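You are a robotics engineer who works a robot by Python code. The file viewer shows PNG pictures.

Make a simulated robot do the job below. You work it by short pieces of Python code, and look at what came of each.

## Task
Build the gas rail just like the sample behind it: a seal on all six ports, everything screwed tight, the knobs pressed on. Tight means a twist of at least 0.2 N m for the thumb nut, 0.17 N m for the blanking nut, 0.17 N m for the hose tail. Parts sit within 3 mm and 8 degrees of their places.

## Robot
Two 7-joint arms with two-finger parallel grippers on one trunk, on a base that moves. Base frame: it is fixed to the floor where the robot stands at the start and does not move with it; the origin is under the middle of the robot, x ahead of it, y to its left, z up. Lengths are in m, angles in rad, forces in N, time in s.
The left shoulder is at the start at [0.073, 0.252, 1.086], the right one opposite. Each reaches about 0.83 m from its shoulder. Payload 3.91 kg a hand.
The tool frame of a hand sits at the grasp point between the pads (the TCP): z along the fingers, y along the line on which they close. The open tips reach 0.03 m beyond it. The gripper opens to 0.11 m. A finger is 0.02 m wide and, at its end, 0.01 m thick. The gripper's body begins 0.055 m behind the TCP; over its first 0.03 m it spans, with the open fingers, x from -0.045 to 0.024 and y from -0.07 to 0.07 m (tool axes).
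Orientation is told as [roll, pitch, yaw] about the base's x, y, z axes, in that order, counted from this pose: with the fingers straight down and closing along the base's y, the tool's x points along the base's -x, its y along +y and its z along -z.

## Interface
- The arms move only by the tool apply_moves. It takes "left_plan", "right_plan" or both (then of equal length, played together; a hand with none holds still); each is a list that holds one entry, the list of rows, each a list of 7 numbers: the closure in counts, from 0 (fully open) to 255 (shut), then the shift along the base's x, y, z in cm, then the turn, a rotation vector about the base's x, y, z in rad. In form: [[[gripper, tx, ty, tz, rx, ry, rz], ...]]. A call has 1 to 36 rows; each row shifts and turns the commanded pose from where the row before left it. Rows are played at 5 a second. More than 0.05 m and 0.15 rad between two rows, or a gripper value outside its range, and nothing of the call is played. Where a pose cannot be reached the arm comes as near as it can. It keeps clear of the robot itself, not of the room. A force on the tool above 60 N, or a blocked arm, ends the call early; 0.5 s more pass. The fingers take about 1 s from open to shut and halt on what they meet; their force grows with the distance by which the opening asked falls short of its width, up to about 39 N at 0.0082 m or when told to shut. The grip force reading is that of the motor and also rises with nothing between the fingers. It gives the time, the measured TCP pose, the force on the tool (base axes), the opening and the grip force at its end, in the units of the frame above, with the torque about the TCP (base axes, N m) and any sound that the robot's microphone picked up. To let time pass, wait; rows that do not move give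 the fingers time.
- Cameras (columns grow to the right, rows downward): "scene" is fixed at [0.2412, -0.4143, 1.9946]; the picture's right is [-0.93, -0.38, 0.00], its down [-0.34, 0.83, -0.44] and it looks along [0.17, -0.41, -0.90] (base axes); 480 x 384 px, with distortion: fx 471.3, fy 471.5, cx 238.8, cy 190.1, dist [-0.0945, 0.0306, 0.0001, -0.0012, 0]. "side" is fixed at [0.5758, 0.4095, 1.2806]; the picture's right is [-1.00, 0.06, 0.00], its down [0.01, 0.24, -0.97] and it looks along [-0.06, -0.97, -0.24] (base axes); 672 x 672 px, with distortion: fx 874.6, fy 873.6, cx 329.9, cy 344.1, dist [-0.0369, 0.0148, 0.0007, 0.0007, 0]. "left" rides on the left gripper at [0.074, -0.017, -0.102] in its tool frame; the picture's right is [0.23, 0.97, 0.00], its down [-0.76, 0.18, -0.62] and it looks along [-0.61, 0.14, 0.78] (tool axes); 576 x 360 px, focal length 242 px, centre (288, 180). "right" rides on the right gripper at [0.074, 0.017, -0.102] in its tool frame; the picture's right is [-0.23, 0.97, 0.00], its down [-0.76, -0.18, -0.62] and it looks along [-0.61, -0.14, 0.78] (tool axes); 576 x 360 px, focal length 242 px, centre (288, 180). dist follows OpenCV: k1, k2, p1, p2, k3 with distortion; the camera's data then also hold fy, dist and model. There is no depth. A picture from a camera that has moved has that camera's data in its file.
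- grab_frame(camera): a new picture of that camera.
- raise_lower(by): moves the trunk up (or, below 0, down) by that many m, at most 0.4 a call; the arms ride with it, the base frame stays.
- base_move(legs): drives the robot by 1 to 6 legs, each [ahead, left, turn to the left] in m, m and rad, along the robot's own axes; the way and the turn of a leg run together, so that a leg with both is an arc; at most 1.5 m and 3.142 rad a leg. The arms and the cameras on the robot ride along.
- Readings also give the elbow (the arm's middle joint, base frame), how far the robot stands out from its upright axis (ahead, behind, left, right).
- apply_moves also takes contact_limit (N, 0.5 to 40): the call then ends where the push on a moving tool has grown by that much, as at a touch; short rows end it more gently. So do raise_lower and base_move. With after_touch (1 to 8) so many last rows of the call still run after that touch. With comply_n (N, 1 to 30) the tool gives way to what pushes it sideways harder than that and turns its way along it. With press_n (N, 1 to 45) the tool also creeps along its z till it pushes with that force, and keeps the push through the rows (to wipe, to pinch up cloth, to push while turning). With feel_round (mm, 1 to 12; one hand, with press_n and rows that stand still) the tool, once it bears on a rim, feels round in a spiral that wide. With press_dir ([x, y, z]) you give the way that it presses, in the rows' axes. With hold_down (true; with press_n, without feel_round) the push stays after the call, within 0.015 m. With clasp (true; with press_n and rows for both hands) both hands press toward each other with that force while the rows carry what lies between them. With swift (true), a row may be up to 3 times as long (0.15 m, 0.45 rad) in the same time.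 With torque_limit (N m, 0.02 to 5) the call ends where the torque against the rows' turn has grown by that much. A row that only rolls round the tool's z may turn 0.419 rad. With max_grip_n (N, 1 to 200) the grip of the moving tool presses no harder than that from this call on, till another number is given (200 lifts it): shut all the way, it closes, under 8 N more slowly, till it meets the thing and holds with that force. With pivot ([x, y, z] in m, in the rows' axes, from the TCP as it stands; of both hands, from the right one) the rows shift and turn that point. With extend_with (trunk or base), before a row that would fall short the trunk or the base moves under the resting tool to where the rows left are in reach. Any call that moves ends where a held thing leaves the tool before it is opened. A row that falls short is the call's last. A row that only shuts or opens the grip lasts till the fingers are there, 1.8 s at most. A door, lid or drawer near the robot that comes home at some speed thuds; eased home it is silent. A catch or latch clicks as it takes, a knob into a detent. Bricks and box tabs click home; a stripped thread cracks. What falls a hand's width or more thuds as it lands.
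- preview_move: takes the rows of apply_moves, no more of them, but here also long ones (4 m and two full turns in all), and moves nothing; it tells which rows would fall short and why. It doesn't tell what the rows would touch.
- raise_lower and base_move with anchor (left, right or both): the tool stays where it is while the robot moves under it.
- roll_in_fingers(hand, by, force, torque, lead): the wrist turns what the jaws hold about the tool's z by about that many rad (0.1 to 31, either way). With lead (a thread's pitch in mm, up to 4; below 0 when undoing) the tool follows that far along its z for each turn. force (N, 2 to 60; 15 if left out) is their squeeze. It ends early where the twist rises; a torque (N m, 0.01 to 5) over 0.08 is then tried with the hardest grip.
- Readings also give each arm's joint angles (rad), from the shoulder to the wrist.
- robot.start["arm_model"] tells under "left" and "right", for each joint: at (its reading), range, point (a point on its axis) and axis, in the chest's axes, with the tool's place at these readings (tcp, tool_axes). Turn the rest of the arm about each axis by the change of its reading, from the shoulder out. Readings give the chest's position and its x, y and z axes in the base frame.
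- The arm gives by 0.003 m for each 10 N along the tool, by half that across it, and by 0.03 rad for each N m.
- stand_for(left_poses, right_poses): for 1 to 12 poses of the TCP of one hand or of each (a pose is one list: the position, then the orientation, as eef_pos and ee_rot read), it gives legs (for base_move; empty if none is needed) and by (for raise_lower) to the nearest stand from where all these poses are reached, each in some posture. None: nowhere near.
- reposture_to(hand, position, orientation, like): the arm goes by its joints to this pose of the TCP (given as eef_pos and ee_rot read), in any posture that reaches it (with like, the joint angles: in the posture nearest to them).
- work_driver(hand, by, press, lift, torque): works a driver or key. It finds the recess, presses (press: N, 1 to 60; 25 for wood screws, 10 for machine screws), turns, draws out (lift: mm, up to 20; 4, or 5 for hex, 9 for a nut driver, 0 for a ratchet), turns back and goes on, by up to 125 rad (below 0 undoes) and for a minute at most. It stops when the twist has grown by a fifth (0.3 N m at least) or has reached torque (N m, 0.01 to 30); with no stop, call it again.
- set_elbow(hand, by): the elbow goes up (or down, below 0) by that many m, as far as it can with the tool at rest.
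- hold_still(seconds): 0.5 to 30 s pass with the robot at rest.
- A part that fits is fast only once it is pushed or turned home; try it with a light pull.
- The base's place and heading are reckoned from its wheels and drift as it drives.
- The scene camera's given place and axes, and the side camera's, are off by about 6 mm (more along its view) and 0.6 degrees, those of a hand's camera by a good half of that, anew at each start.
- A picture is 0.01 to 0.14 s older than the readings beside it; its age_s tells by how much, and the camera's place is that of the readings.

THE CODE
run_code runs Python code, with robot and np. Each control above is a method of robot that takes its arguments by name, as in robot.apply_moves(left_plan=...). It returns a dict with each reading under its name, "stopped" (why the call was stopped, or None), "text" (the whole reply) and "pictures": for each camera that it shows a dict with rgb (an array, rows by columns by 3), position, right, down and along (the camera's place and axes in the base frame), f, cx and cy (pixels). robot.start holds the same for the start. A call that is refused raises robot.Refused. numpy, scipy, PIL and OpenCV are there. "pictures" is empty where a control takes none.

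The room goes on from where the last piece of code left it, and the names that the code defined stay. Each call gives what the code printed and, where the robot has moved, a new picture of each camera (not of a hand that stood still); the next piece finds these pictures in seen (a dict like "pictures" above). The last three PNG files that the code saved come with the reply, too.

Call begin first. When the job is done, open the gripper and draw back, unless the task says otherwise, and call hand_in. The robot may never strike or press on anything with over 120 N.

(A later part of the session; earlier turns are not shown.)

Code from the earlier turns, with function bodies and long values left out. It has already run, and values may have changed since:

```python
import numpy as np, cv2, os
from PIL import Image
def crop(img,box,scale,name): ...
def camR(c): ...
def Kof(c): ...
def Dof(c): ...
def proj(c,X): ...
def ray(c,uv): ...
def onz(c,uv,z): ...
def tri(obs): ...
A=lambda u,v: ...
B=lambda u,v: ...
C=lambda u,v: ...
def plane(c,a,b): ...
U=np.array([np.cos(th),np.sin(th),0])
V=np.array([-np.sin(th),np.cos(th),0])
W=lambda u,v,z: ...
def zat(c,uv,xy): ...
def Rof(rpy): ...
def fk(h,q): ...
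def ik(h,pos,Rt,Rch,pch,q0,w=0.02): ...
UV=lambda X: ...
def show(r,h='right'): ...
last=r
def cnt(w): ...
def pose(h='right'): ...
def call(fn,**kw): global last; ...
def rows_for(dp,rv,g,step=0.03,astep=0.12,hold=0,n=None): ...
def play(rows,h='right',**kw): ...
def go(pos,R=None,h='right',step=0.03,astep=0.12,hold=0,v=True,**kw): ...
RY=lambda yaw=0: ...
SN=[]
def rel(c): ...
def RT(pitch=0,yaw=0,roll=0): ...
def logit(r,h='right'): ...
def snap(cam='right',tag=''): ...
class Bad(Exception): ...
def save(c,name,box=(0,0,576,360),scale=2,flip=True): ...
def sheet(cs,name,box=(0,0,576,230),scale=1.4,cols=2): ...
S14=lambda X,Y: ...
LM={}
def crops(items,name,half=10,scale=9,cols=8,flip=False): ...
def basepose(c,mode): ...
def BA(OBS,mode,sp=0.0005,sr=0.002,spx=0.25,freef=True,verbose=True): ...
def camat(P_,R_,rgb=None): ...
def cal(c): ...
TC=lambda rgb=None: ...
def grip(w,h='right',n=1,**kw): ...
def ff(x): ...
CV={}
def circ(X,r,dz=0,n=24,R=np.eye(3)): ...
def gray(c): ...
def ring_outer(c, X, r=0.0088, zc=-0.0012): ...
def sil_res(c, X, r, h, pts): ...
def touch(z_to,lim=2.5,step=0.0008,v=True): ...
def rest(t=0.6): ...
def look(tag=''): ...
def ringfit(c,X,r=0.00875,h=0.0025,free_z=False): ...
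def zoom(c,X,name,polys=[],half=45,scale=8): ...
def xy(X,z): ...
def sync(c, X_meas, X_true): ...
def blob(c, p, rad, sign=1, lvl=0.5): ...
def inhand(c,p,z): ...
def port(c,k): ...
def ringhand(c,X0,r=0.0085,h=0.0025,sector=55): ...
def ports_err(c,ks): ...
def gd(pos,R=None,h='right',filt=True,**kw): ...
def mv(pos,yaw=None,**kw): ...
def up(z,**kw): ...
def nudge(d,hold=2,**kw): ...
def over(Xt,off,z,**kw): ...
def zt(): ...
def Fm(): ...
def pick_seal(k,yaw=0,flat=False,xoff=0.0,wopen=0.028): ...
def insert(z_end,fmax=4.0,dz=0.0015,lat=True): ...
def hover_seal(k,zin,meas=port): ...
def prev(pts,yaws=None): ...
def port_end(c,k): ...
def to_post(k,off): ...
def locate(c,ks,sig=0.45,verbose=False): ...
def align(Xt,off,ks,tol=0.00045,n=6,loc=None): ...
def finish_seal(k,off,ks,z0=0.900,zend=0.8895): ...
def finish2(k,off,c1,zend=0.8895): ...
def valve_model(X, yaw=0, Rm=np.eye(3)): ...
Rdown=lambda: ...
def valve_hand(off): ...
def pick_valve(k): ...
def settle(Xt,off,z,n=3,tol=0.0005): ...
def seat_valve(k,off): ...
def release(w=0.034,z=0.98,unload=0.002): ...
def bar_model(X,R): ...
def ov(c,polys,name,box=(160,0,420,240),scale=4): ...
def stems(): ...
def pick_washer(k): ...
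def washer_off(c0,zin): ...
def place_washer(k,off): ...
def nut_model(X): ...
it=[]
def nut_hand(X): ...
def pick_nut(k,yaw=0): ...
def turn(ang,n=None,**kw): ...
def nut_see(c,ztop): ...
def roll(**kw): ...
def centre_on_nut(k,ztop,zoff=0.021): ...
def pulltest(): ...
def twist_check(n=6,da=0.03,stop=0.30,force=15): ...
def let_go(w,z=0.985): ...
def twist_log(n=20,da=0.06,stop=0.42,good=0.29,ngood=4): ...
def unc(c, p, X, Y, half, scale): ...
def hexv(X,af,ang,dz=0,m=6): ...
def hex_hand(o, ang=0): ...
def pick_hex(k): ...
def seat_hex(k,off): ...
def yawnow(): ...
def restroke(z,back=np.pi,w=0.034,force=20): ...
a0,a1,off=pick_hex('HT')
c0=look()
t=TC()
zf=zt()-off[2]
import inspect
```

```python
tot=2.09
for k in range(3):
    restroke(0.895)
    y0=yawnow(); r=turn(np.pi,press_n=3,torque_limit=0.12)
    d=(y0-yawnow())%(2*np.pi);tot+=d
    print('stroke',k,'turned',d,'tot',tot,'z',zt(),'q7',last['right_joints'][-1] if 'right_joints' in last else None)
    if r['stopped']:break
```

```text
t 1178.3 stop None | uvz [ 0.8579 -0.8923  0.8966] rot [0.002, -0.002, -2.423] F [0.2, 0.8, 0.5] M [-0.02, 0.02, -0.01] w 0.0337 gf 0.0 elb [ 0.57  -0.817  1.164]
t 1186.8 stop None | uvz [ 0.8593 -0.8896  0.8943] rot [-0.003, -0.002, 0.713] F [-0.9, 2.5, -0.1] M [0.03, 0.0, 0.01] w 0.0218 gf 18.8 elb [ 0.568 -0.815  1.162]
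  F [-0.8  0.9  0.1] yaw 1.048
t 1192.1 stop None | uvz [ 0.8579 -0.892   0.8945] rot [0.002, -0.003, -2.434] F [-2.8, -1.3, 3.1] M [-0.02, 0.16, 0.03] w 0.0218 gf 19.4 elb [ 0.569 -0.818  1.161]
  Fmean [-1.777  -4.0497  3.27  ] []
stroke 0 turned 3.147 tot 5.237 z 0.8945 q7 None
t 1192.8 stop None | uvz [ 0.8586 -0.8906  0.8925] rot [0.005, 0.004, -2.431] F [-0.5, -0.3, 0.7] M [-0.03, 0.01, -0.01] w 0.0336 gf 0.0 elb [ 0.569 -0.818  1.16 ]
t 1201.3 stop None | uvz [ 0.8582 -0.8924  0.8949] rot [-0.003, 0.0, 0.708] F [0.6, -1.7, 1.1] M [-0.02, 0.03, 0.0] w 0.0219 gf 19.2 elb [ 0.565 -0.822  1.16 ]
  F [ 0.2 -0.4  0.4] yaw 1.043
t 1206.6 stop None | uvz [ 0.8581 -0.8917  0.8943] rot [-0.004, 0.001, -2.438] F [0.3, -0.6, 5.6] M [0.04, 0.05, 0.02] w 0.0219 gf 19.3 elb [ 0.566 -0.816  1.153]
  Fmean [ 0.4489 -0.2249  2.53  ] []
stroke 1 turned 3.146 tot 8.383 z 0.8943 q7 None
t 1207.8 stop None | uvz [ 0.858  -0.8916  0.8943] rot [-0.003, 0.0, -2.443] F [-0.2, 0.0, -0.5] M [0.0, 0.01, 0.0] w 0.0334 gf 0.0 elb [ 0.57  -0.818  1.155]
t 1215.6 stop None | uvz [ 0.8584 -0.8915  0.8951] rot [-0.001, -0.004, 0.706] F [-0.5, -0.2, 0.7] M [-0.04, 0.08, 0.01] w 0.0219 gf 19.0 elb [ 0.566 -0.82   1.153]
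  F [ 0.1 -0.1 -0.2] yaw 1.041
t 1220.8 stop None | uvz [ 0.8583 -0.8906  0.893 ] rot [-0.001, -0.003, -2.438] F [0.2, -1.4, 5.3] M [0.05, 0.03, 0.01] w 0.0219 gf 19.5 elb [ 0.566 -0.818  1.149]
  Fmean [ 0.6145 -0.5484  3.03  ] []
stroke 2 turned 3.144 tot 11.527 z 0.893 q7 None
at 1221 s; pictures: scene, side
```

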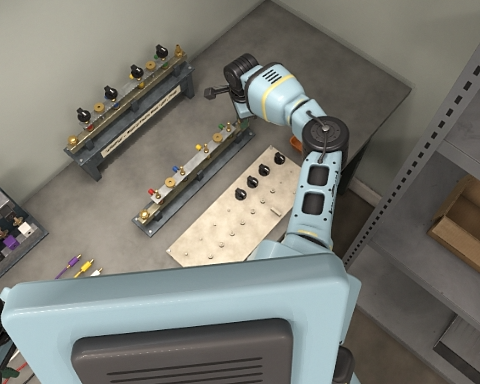

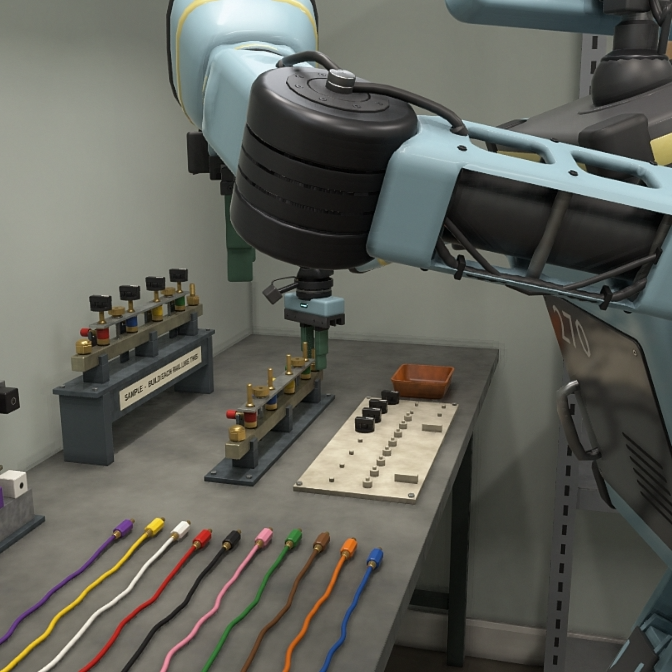

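```python
for k in range(4):
    restroke(0.894)
    y0=yawnow(); r=turn(np.pi,press_n=3,torque_limit=0.12)
    d=(y0-yawnow())%(2*np.pi);tot+=d
    print('stroke',k,'turned',d,'tot',tot,'z',zt())
    if r['stopped']:break
print(r['text'])
```

```text
t 1222.0 stop None | uvz [ 0.8582 -0.8905  0.8929] rot [0.001, -0.006, -2.442] F [-0.7, 0.7, 0.2] M [0.0, 0.02, 0.02] w 0.0339 gf 0.1 elb [ 0.567 -0.818  1.15 ]
t 1230.6 stop None | uvz [ 0.8591 -0.8926  0.893 ] rot [0.002, 0.006, 0.708] F [-2.0, -1.0, 0.2] M [0.0, 0.15, -0.03] w 0.0217 gf 19.0 elb [ 0.569 -0.815  1.145]
  F [-1.   0.3  0. ] yaw 1.043
t 1235.8 stop None | uvz [ 0.8585 -0.8916  0.8926] rot [0.001, 0.007, -2.441] F [-0.2, 4.5, 4.0] M [0.05, 0.06, 0.01] w 0.0217 gf 18.3 elb [ 0.569 -0.816  1.14 ]
  Fmean [-0.7342  3.3552  2.81  ] []
stroke 0 turned 3.1489999999999996 tot 14.675999999999998 z 0.8926
t 1237.1 stop None | uvz [ 0.8589 -0.8919  0.8924] rot [0.001, 0.007, -2.443] F [0.4, -0.2, 0.5] M [0.02, -0.03, 0.0] w 0.0337 gf 0.1 elb [ 0.569 -0.816  1.14 ]
t 1245.5 stop None | uvz [ 0.8585 -0.8917  0.8914] rot [-0.001, -0.006, 0.708] F [0.2, 0.5, 0.2] M [0.02, -0.02, 0.0] w 0.0215 gf 18.8 elb [ 0.565 -0.817  1.138]
  F [-0.8  0.1  0.1] yaw 1.043
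t 1251.1 stop None | uvz [ 0.8586 -0.8916  0.8908] rot [-0.002, -0.006, -2.44] F [0.2, -0.9, 3.1] M [-0.02, -0.01, -0.03] w 0.0215 gf 18.9 elb [ 0.563 -0.814  1.125]
  Fmean [-0.1655 -1.1059  2.93  ] []
stroke 1 turned 3.1479999999999997 tot 17.823999999999998 z 0.8908
t 1251.9 stop None | uvz [ 0.8588 -0.8924  0.8912] rot [-0.002, -0.004, -2.44] F [0.4, -0.3, 0.0] M [0.0, 0.01, 0.02] w 0.0334 gf 0.2 elb [ 0.563 -0.814  1.122]
t 1259.9 stop None | uvz [ 0.8592 -0.8916  0.8937] rot [0.003, -0.001, 0.706] F [-1.1, 0.0, -0.1] M [0.01, -0.01, -0.04] w 0.0217 gf 18.9 elb [ 0.567 -0.816  1.133]
  F [-1.   0.4  0.2] yaw 1.041
t 1261.1 stop stopped in row 3 (right hand): the torque grew by the amount asked; the commanded pose is now the measured one | uvz [ 0.8593 -0.8917  0.8936] rot [0.003, 0.0, 0.446] F [-0.2, -0.3, -0.2] M [0.02, -0.02, -0.06] w 0.0217 gf 18.8 elb [ 0.563 -0.814  1.13 ]
  Fmean [-0.0902 -0.3491 -0.2   ] ['stopped in row 3 (right hand): the torque grew by the amount asked; the commanded pose is now the measured one']
stroke 2 turned 0.2599999999999998 tot 18.083999999999996 z 0.8936
clock: 1261.1
left_eef_pos: [0.6144, -0.394, 1.1845]
left_ee_rot: [0.001, 0.005, 0.001]
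left_force: [0.3, 0.4, 1.2]
left_moment: [-0.01, 0.0, 0.01]
left_grip_width: 0.1098
left_grip_force: 0.0
left_joint angles: [2.103, 0.115, -1.222, 1.524, -1.403, 1.944, -1.67]
left_elbow: [0.5579, -0.1136, 1.2556]
right_eef_pos: [0.5182, -1.1247, 0.8936]
right_ee_rot: [0.003, 0.0, 0.446]
right_force: [-0.2, -0.3, -0.2]
right_moment: [0.02, -0.02, -0.06]
right_grip_width: 0.0217
right_grip_force: 18.8
right_joint angles: [0.447, 1.389, -0.148, 1.049, 1.443, -1.433, -0.935]
right_elbow: [0.2644, -0.9537, 1.1305]
right joints allow a turn about the tool's z of: [4.014, -1.92]
trunk travel left (down, up): [-0.45, 0.064]
robot x, y, heading: [0.1845, -0.3754, -0.002]
stands out: [0.482, 0.28, 0.33, 0.809]
chest position: [0.2104, -0.3783, 1.1987]
chest axes: [[0.9358, 0.0006, -0.3526], [-0.0006, 1.0, 0.0], [0.3526, 0.0002, 0.9358]]
stopped in row 3 (right hand): the torque grew by the amount asked; the commanded pose is now the measured one
at 1261 s; pictures: scene, right, side
```

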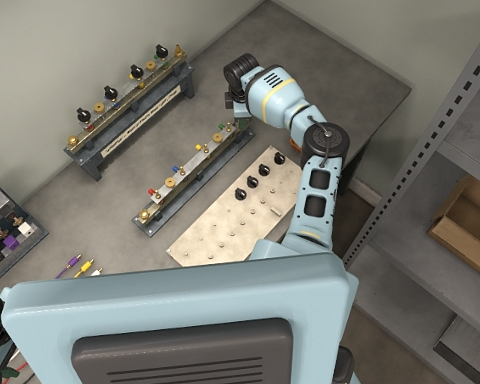

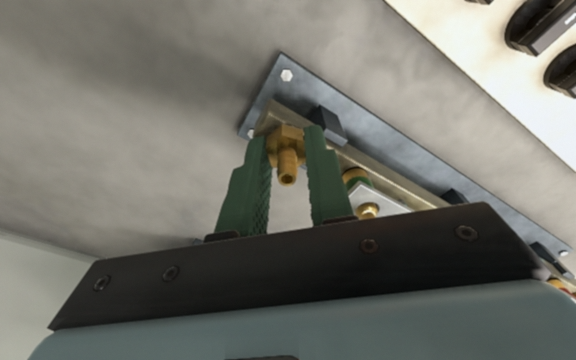

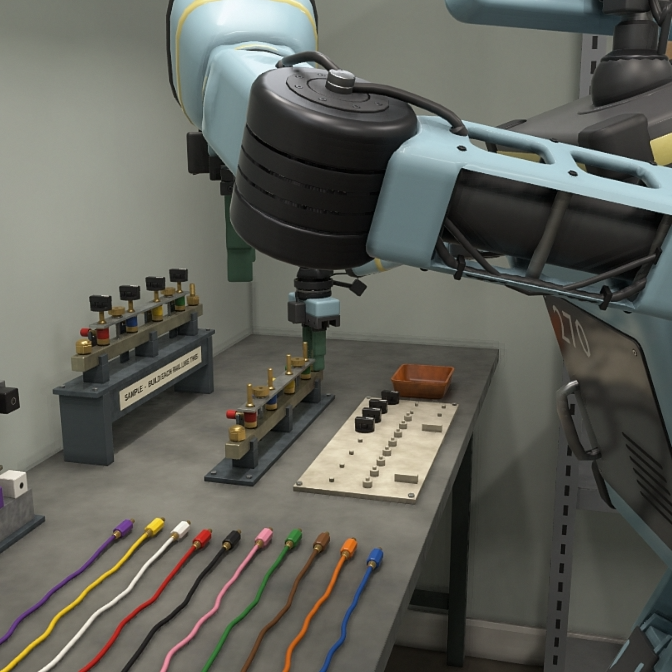

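```python
grip(0.0,max_grip_n=200,n=2)
out=twist_log(32,da=0.04,stop=0.32,good=0.25,ngood=3)
print(last['right_joint angles'] if 'right_joint angles' in last else [k for k in last])
```

```text
t 1261.5 stop None | uvz [ 0.8593 -0.8917  0.8936] rot [0.003, 0.0, 0.446] F [-0.6, 0.9, 0.6] M [-0.01, 0.0, 0.03] w 0.0214 gf 38.0 elb [ 0.563 -0.814  1.13 ]
  turned 0.031 Mz 0.15 w 0.0214 F [ 0.7  0.5 -0.1] []
  turned 0.072 Mz 0.13 w 0.0214 F [-0.6 -0.7  0. ] []
  turned 0.114 Mz 0.13 w 0.0214 F [0.3 0.  0.1] []
  turned 0.155 Mz 0.11 w 0.0214 F [0.6 0.2 0. ] []
  turned 0.194 Mz 0.17 w 0.0214 F [-0.9  0.1  0.1] []
  turned 0.232 Mz 0.11 w 0.0214 F [ 0.6 -1.1  0.2] []
  turned 0.266 Mz 0.16 w 0.0214 F [ 0.2  0.6 -0.2] []
  turned 0.307 Mz 0.16 w 0.0214 F [-0.9 -0.2 -0.2] []
  turned 0.347 Mz 0.17 w 0.0214 F [-0.1 -0.1  0.3] []
  turned 0.389 Mz 0.14 w 0.0214 F [ 0.5 -1.  -0.4] []
  turned 0.426 Mz 0.21 w 0.0214 F [ 0.  -0.6 -1.1] []
  turned 0.47 Mz 0.2 w 0.0214 F [ 0.3 -0.1  0.3] []
  turned 0.507 Mz 0.21 w 0.0214 F [ 0.3 -0.1 -0.7] []
  turned 0.548 Mz 0.18 w 0.0214 F [-0.7 -1.  -0.1] []
  turned 0.584 Mz 0.27 w 0.0214 F [ 0.3 -0.8 -0.7] []
  turned 0.63 Mz 0.2 w 0.0214 F [ 0.8 -0.6 -1. ] []
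  turned 0.669 Mz 0.23 w 0.0214 F [-0.1 -0.  -1.4] []
  turned 0.703 Mz 0.23 w 0.0214 F [-0.1 -0.3  0.2] []
  turned 0.743 Mz 0.26 w 0.0214 F [0.3 0.5 0.5] []
  turned 0.79 Mz 0.25 w 0.0214 F [-0.4 -0.1 -0.2] []
  turned 0.825 Mz 0.24 w 0.0214 F [ 0.2 -0.  -0.3] []
  turned 0.861 Mz 0.27 w 0.0214 F [-0.7 -0.4  0.3] []
  turned 0.905 Mz 0.37 w 0.0214 F [-0.3 -1.4 -0.3] []
[0.433, 1.374, -0.103, 1.049, 1.415, -1.447, -0.038]
at 1272 s; pictures: scene, right, side
```

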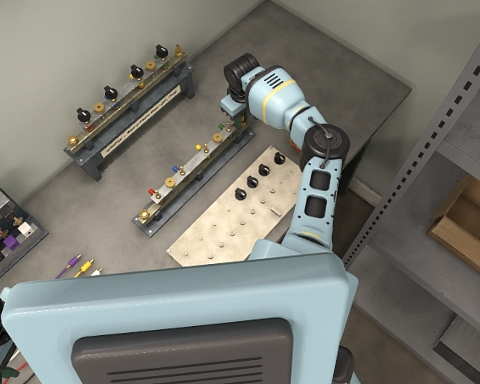

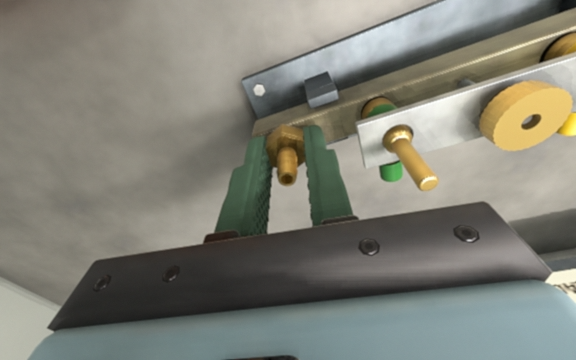

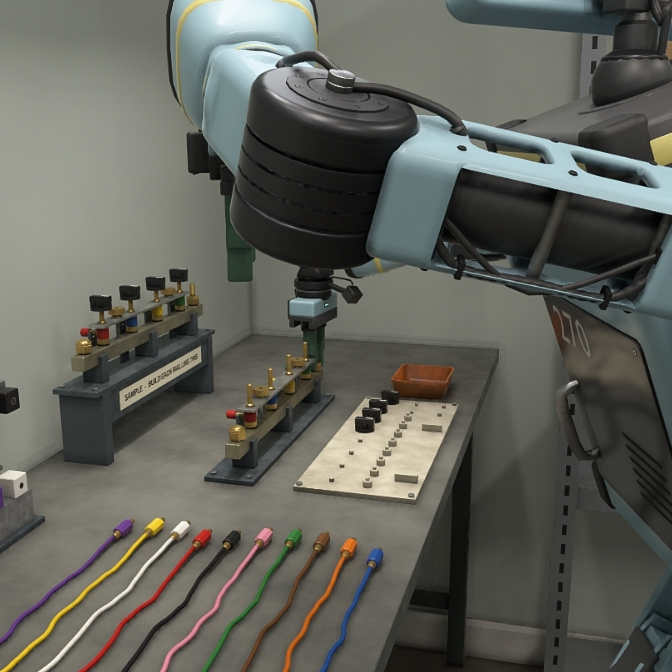

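```python
r=call(robot.hold_still,seconds=1.0);print(r['right_moment'])
let_go(0.034,0.99)
mv(xy(LM['P5'],0.99),0)
KV=[]
for u,v,z in [(0.76,-0.86,0.95),(0.74,-0.83,0.91),(0.74,-0.76,0.91)]:
    mv(W(u,v,0.99) if not KV else W(u,v,z),0)
    mv(W(u,v,z),0,hold=3)
    KV.append(look())
from PIL import Image
for i,c in enumerate(KV):
    Image.fromarray(c['rgb']).resize((1152,720),Image.LANCZOS).save(f'kv{i}.png')
```

```text
Traceback (most recent call last):
  File "code96", line 1, in <module>
    r=call(robot.hold_still,seconds=1.0);print(r['right_moment'])
  File "code8", line 8, in call
    r=getattr(robot,fn)(**kw)
      ~~~~~~~^^^^^^^^^^
TypeError: attribute name must be string, not 'function'
at 1272 s; pictures: none, as the robot has not moved
```

```python
r=call('hold_still',seconds=1.0);print(r['right_moment'])
let_go(0.034,0.99)
mv(xy(LM['P5'],0.99),0)
KV=[]
mv(W(0.76,-0.86,0.99),0)
for u,v,z in [(0.75,-0.86,0.93),(0.745,-0.83,0.90),(0.745,-0.76,0.90)]:
    mv(W(u,v,z),0,hold=3)
    KV.append(look())
from PIL import Image
for i,c in enumerate(KV):
    Image.fromarray(c['rgb']).resize((1152,720),Image.LANCZOS).save(f'kv{i}.png')
```

```text
[0.01, -0.01, 0.08]
t 1273.8 stop None | uvz [ 0.8593 -0.8921  0.8936] rot [0.002, 0.0, -0.468] F [0.1, -0.8, -0.6] M [-0.01, 0.01, 0.01] w 0.0343 gf 0.1 elb [ 0.563 -0.817  1.124]
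at 1282 s; pictures: scene, right, side, kv0.png, kv1.png, kv2.png
```

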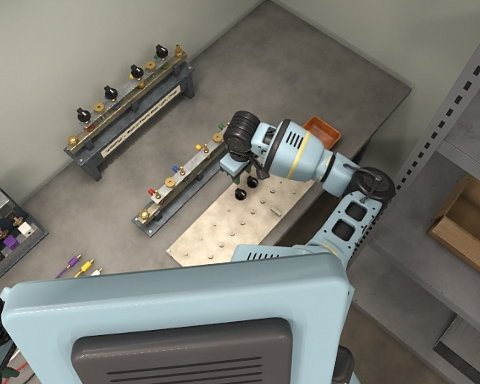

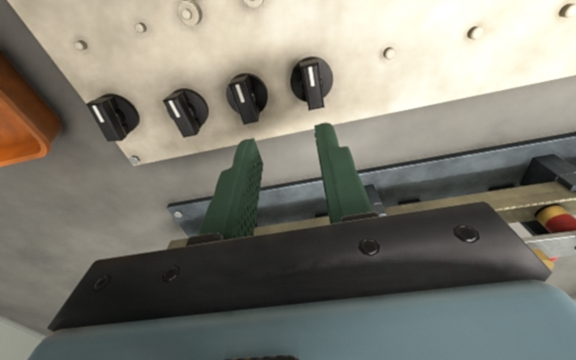

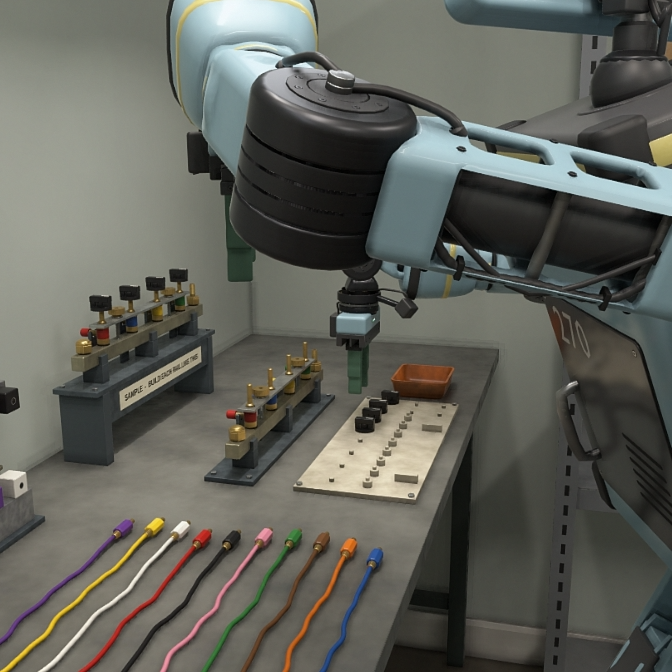

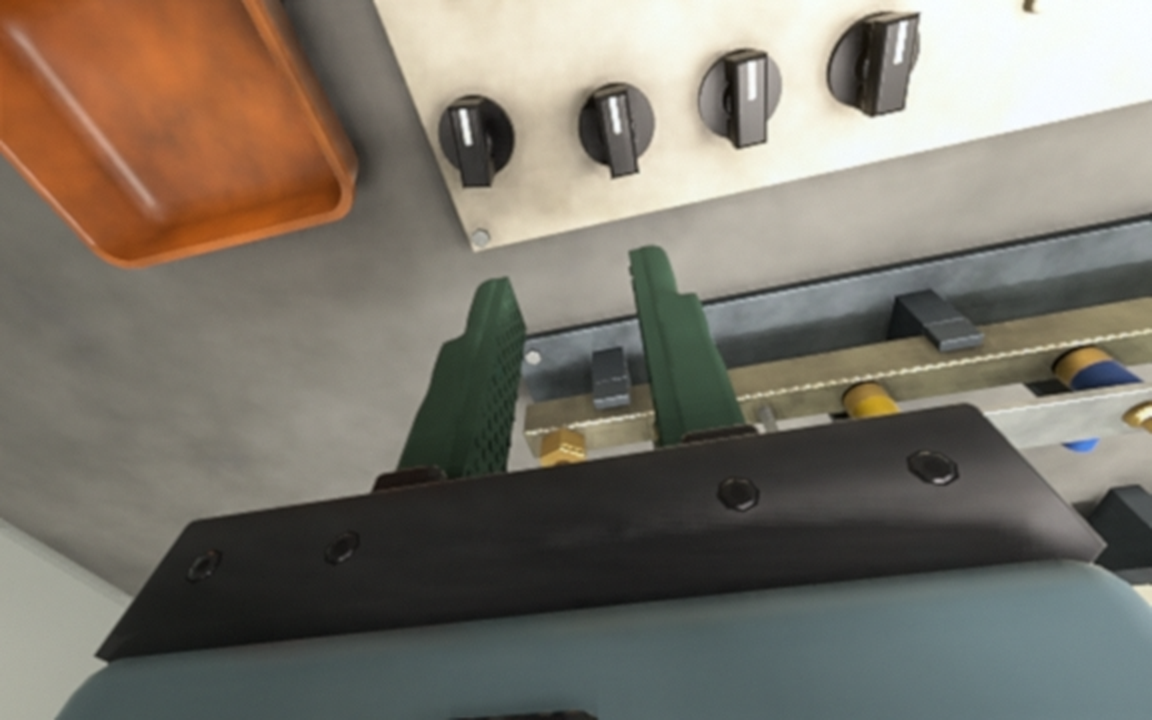

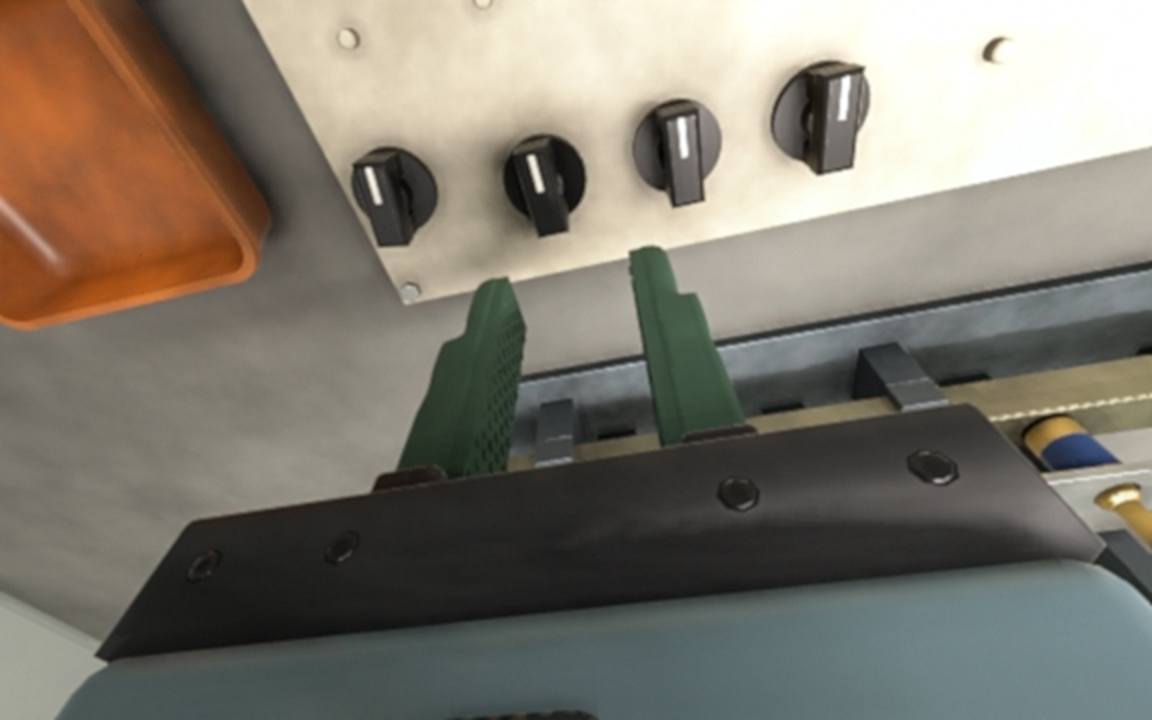

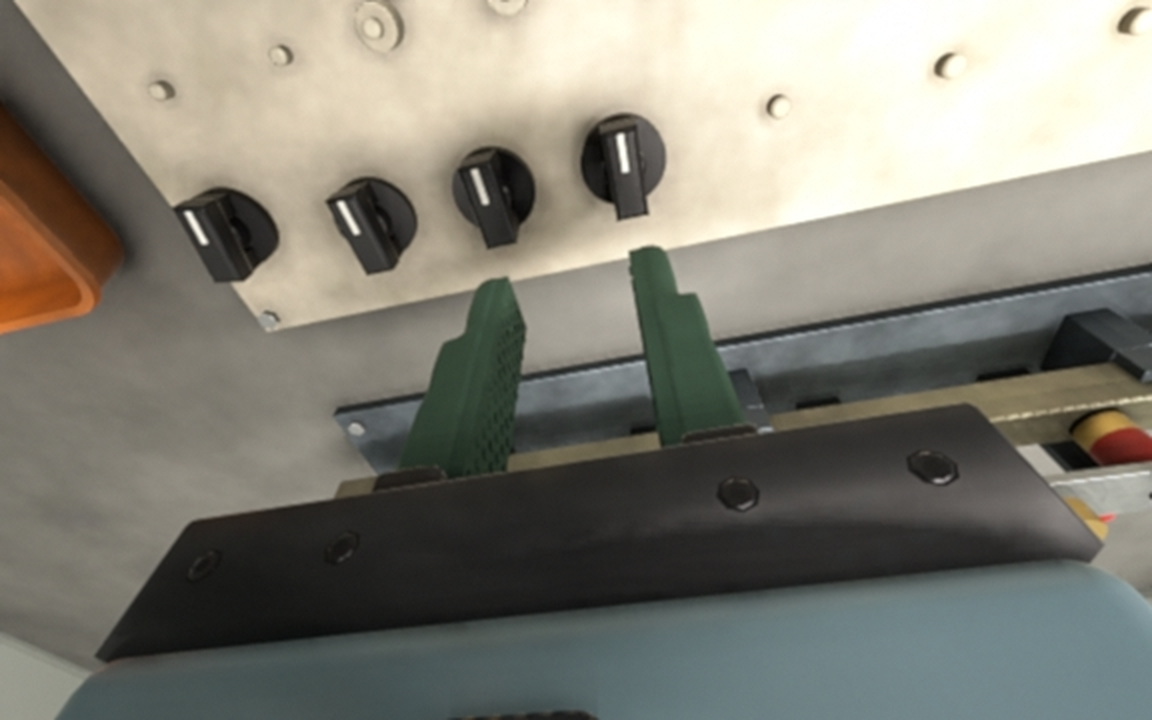

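```python
print(UV(np.array(last['right_elbow'])))
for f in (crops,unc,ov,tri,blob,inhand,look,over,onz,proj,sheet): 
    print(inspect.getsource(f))
print(type(SN), [k for k in SN][:80] if isinstance(SN,dict) else len(SN))
```

```text
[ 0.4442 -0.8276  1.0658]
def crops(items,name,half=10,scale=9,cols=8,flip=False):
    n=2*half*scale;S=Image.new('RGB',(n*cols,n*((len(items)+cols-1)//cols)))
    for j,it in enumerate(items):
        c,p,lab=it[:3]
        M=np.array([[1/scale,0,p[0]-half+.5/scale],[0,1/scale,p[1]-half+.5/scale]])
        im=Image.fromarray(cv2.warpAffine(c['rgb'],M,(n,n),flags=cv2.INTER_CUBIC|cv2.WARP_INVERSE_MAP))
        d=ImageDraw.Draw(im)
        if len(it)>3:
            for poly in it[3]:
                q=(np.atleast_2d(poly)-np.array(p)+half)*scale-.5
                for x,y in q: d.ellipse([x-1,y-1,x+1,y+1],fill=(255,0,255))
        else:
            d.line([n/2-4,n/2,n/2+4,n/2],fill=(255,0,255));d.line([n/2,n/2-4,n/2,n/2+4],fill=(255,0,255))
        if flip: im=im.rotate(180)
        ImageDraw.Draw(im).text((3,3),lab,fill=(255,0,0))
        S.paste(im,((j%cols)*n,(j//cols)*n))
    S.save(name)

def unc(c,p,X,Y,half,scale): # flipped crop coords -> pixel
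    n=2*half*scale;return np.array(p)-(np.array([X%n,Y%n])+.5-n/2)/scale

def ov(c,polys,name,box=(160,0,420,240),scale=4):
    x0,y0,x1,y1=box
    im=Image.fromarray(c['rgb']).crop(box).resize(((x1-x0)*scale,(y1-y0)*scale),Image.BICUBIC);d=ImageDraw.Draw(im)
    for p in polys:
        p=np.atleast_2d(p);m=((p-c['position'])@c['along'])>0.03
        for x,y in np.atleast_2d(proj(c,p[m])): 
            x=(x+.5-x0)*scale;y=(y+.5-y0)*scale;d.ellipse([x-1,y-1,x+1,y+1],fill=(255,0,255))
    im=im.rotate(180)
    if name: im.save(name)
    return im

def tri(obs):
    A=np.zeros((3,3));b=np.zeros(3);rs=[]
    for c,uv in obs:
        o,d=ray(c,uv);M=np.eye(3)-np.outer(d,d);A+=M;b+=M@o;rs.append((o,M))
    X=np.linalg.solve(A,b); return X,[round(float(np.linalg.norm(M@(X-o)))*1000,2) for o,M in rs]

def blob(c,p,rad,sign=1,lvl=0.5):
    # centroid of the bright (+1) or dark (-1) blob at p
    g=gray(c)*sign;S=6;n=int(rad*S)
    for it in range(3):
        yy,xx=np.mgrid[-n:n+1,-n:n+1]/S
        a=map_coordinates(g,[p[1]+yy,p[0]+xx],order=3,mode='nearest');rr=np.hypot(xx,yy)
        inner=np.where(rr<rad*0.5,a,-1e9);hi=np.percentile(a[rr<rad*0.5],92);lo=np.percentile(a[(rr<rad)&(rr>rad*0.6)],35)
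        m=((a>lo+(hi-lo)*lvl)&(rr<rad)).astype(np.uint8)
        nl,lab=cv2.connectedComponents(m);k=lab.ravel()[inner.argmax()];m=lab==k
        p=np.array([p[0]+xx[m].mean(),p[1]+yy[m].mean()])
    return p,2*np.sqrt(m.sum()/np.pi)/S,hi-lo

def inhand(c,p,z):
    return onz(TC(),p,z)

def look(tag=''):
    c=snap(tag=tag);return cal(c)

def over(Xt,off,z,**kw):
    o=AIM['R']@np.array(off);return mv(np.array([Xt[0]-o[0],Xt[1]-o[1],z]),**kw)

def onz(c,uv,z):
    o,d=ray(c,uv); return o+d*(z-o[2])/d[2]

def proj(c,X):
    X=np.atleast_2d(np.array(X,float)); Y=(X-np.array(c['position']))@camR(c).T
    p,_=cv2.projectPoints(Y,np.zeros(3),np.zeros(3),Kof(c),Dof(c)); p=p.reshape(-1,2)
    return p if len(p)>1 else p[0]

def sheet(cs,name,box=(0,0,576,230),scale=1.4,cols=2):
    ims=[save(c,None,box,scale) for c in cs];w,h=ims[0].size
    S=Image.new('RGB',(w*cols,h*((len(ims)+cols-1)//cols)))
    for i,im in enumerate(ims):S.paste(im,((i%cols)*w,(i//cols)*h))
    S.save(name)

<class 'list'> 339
at 1282 s; pictures: none, as the robot has not moved
```

```python
vs=[-0.74,-0.78,-0.825,-0.88]
items=[];KP={}
for i,c in enumerate(KV):
    for j,v in enumerate(vs):
        p=proj(c,W(0.722,v,0.825));KP[i,j]=p;items.append((c,p,f'{i}-{j}'))
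def brighten(c,g=0.55):
    d=dict(c);d['rgb']=(255*(c['rgb']/255.)**g).astype(np.uint8);return d
crops([(brighten(a),b,l) for a,b,l in items],'kn.png',half=36,scale=5,cols=4,flip=True)
print([(i,s.get('tag')) for i,s in enumerate(SN) if s.get('tag','').startswith('sample')])
ss=[s for s in SN if s.get('tag','').startswith('sample')]
sheet(ss,'ss.png',box=(0,0,576,360),scale=1.5,cols=2)
```

```text
[(1, 'sampleL'), (2, 'sampleL2'), (3, 'sampleR')]
at 1282 s; pictures: kn.png, ss.png
```

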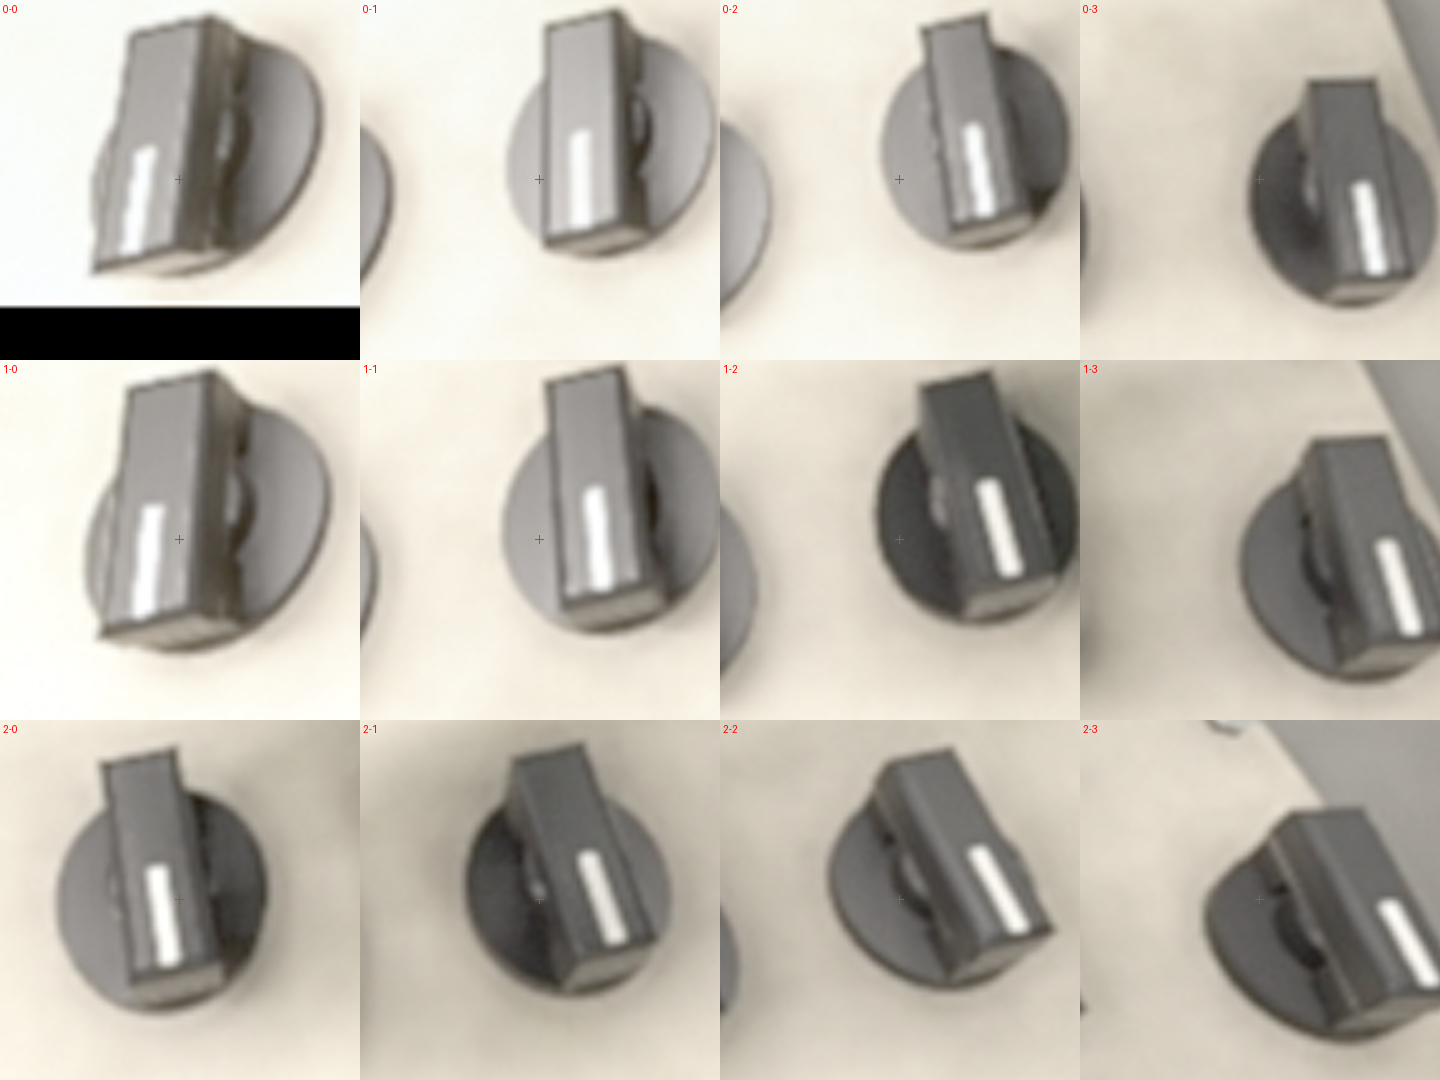

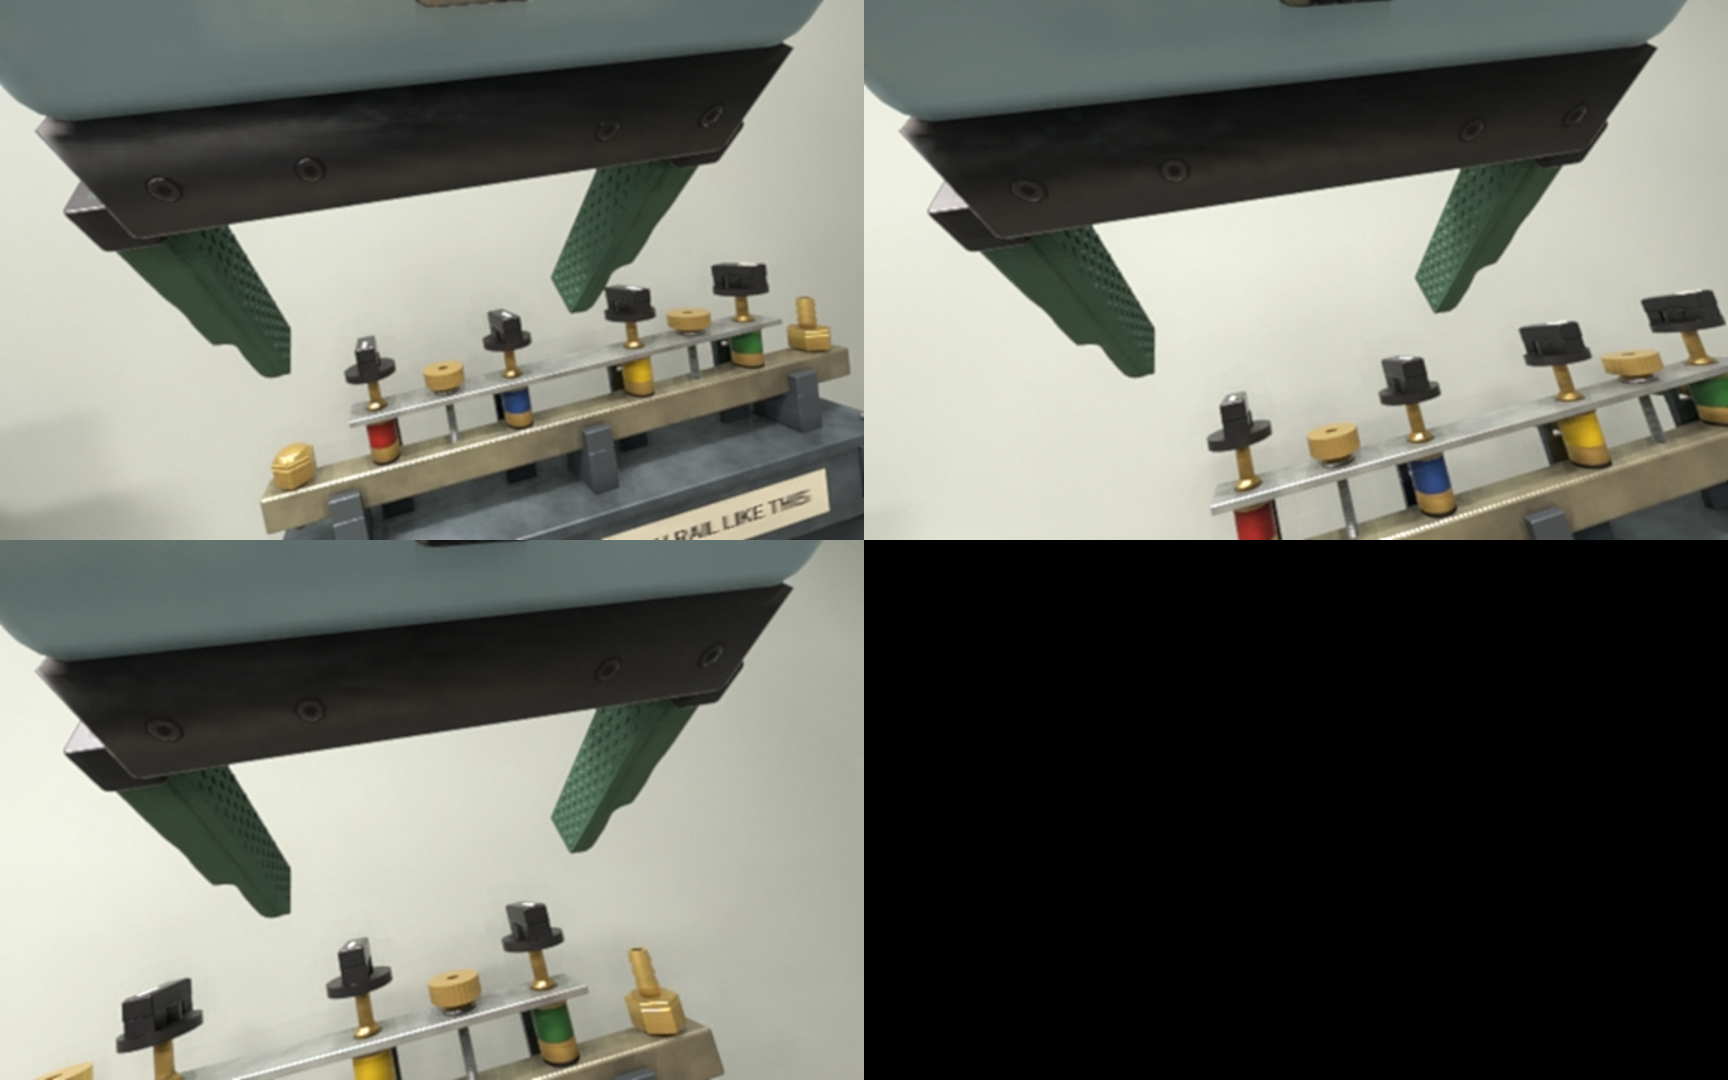

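```python
cor={(0,0):[(131,36),(211,15),(186,247),(92,273)],(0,1):[(546,26),(621,9),(620,221),(544,244)],(0,2):[(921,29),(988,13),(1027,210),(947,231)],(0,3):[(1308,79),(1376,78),(1415,274),(1335,277)],
(1,0):[(129,388),(214,369),(196,609),(99,638)],(1,1):[(545,382),(624,365),(651,583),(562,604)],(1,2):[(919,386),(992,371),(1058,571),(973,594)],(1,3):[(1312,439),(1386,436),None,(1368,644)],
(2,0):[(101,763),(177,747),(221,959),(131,978)],(2,1):[(513,759),(584,743),(657,940),(575,963)],(2,2):[(887,763),(953,748),(1053,930),(978,953)],(2,3):[(1294,812),(1364,808),None,None]}
KN={}
for j in range(4):
    Xs=[]
    for k in range(4):
        obs=[(KV[i],unc(KV[i],KP[i,j],*cor[i,j][k],36,5)) for i in range(3) if cor[i,j][k]]
        if len(obs)>1:
            X,res=tri(obs);Xs.append(X);print(j,k,UV(X).round(4),res)
    KN[j]=Xs
for j in range(4):
    for i in range(3):
        if all(cor[i,j]):
            q=np.array([UV(onz(KV[i],unc(KV[i],KP[i,j],*cor[i,j][k],36,5),0.831)) for k in range(4)])
            ax=(q[0]+q[1]-q[2]-q[3])/2;print(j,i,'ctr',q.mean(0).round(4),'len',np.linalg.norm(ax).round(4),'w',np.linalg.norm((q[0]+q[3]-q[1]-q[2])/2).round(4),'yaw deg',np.degrees(np.arctan2(ax[1],ax[0])).round(1))
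```

```text
0 0 [ 0.7422 -0.7324  0.8284] [0.5, 0.59, 0.1]
0 1 [ 0.7424 -0.7435  0.8281] [0.52, 0.52, 0.15]
0 2 [ 0.7125 -0.744   0.8286] [0.26, 0.14, 0.15]
0 3 [ 0.7125 -0.7323  0.8283] [0.43, 0.66, 0.32]
1 0 [ 0.7423 -0.7822  0.8279] [0.59, 0.54, 0.28]
1 1 [ 0.7423 -0.7935  0.8278] [0.48, 0.47, 0.17]
1 2 [ 0.7125 -0.7932  0.8288] [1.1, 1.07, 0.51]
1 3 [ 0.7129 -0.7818  0.8265] [0.74, 0.76, 0.59]
2 0 [ 0.7422 -0.8322  0.8276] [0.59, 0.57, 0.35]
2 1 [ 0.742  -0.8433  0.828 ] [0.68, 0.68, 0.28]
2 2 [ 0.7126 -0.8438  0.8268] [0.88, 1.05, 0.41]
2 3 [ 0.7124 -0.8318  0.8266] [1.07, 1.06, 0.65]
3 0 [ 0.7337 -0.8925  0.8282] [0.8, 0.46, 0.68]
3 1 [ 0.7314 -0.9033  0.8286] [0.59, 0.5, 0.45]
3 3 [ 0.7043 -0.8855  0.8316] [0.76, 0.76]
0 0 ctr [ 0.7269 -0.739   0.831 ] len 0.0293 w 0.0114 yaw deg 0.7
0 1 ctr [ 0.7263 -0.7397  0.831 ] len 0.0294 w 0.011 yaw deg -0.3
0 2 ctr [ 0.7265 -0.7381  0.831 ] len 0.0291 w 0.0113 yaw deg 0.5
1 0 ctr [ 0.7271 -0.7879  0.831 ] len 0.029 w 0.0108 yaw deg -1.1
1 1 ctr [ 0.7263 -0.7889  0.831 ] len 0.029 w 0.0111 yaw deg 0.3
1 2 ctr [ 0.726  -0.7867  0.831 ] len 0.0294 w 0.0114 yaw deg -0.8
2 0 ctr [ 0.7269 -0.8372  0.831 ] len 0.0291 w 0.0113 yaw deg -0.5
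2 1 ctr [ 0.726 -0.838  0.831] len 0.0293 w 0.0114 yaw deg 0.6
2 2 ctr [ 0.7257 -0.8354  0.831 ] len 0.0294 w 0.0115 yaw deg -1.4
3 0 ctr [ 0.7182 -0.894   0.831 ] len 0.029 w 0.0115 yaw deg -11.0
at 1282 s; pictures: none, as the robot has not moved
```

```python
def fin(u,v,z,yaw,L=0.030,Wd=0.0113,n=8):
    a=U*np.cos(yaw)+V*np.sin(yaw);b=-U*np.sin(yaw)+V*np.cos(yaw);C=W(u,v,z)
    q=[C+a*L/2+b*Wd/2,C+a*L/2-b*Wd/2,C-a*L/2-b*Wd/2,C-a*L/2+b*Wd/2]
    return np.array([q[k]+(q[(k+1)%4]-q[k])*t for k in range(4) for t in np.linspace(0,1,n,endpoint=False)])
items=[]
X3=W(0.7185,-0.895,0.828)
for i in range(len(CV)):
    c=CV[i]
    if c is None: continue
    if (X3-c['position'])@c['along']<0.03: continue
    p=proj(c,X3)
    if 25<p[0]<550 and 10<p[1]<200 : items.append((brighten(c),p,f'CV{i}',[proj(c,fin(0.7185,-0.895,0.828,np.radians(-11)))]))
print(len(items))
crops(items[:12],'k3.png',half=36,scale=4,cols=4,flip=True)
it=[]
for s,pp in [(ss[1],[(1238-864,420),(1408-864,380),(1553-864,345),(1682-864,312)]),(ss[2],[(160,1015-540),(358,968-540),(532,927-540)])]:
    for x,y in pp:
        it.append((brighten(s,0.5),np.array([576-x/1.5,360-y/1.5]),''))
crops(it,'sk.png',half=36,scale=5,cols=4,flip=True)
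st=robot.start['pictures'];Image.fromarray(st['scene']['rgb']).crop((200,120,340,230)).resize((980,770),Image.BICUBIC).save('st.png')
```

```text
Traceback (most recent call last):
  File "code101", line 8, in <module>
    c=CV[i]
      ~~^^^
KeyError: 0
at 1282 s; pictures: none, as the robot has not moved
```

```python
items=[]
for i in CV:
    c=CV[i]
    if (X3-c['position'])@c['along']<0.03: continue
    p=proj(c,X3)
    if 25<p[0]<550 and 10<p[1]<200 : items.append((brighten(c),p,f'CV{i}',[proj(c,fin(0.7185,-0.895,0.828,np.radians(-11)))]))
print(len(items))
crops(items[:12],'k3.png',half=36,scale=4,cols=4,flip=True)
it=[]
for s,pp in [(ss[1],[(1238-864,420),(1408-864,380),(1553-864,345),(1682-864,312)]),(ss[2],[(160,1015-540),(358,968-540),(532,927-540)])]:
    for x,y in pp:
        it.append((brighten(s,0.5),np.array([576-x/1.5,360-y/1.5]),''))
crops(it,'sk.png',half=36,scale=5,cols=4,flip=True)
st=robot.start['pictures'];Image.fromarray(st['scene']['rgb']).crop((200,120,340,230)).resize((980,770),Image.BICUBIC).save('st.png')
```

```text
8
at 1282 s; pictures: k3.png, sk.png, st.png
```

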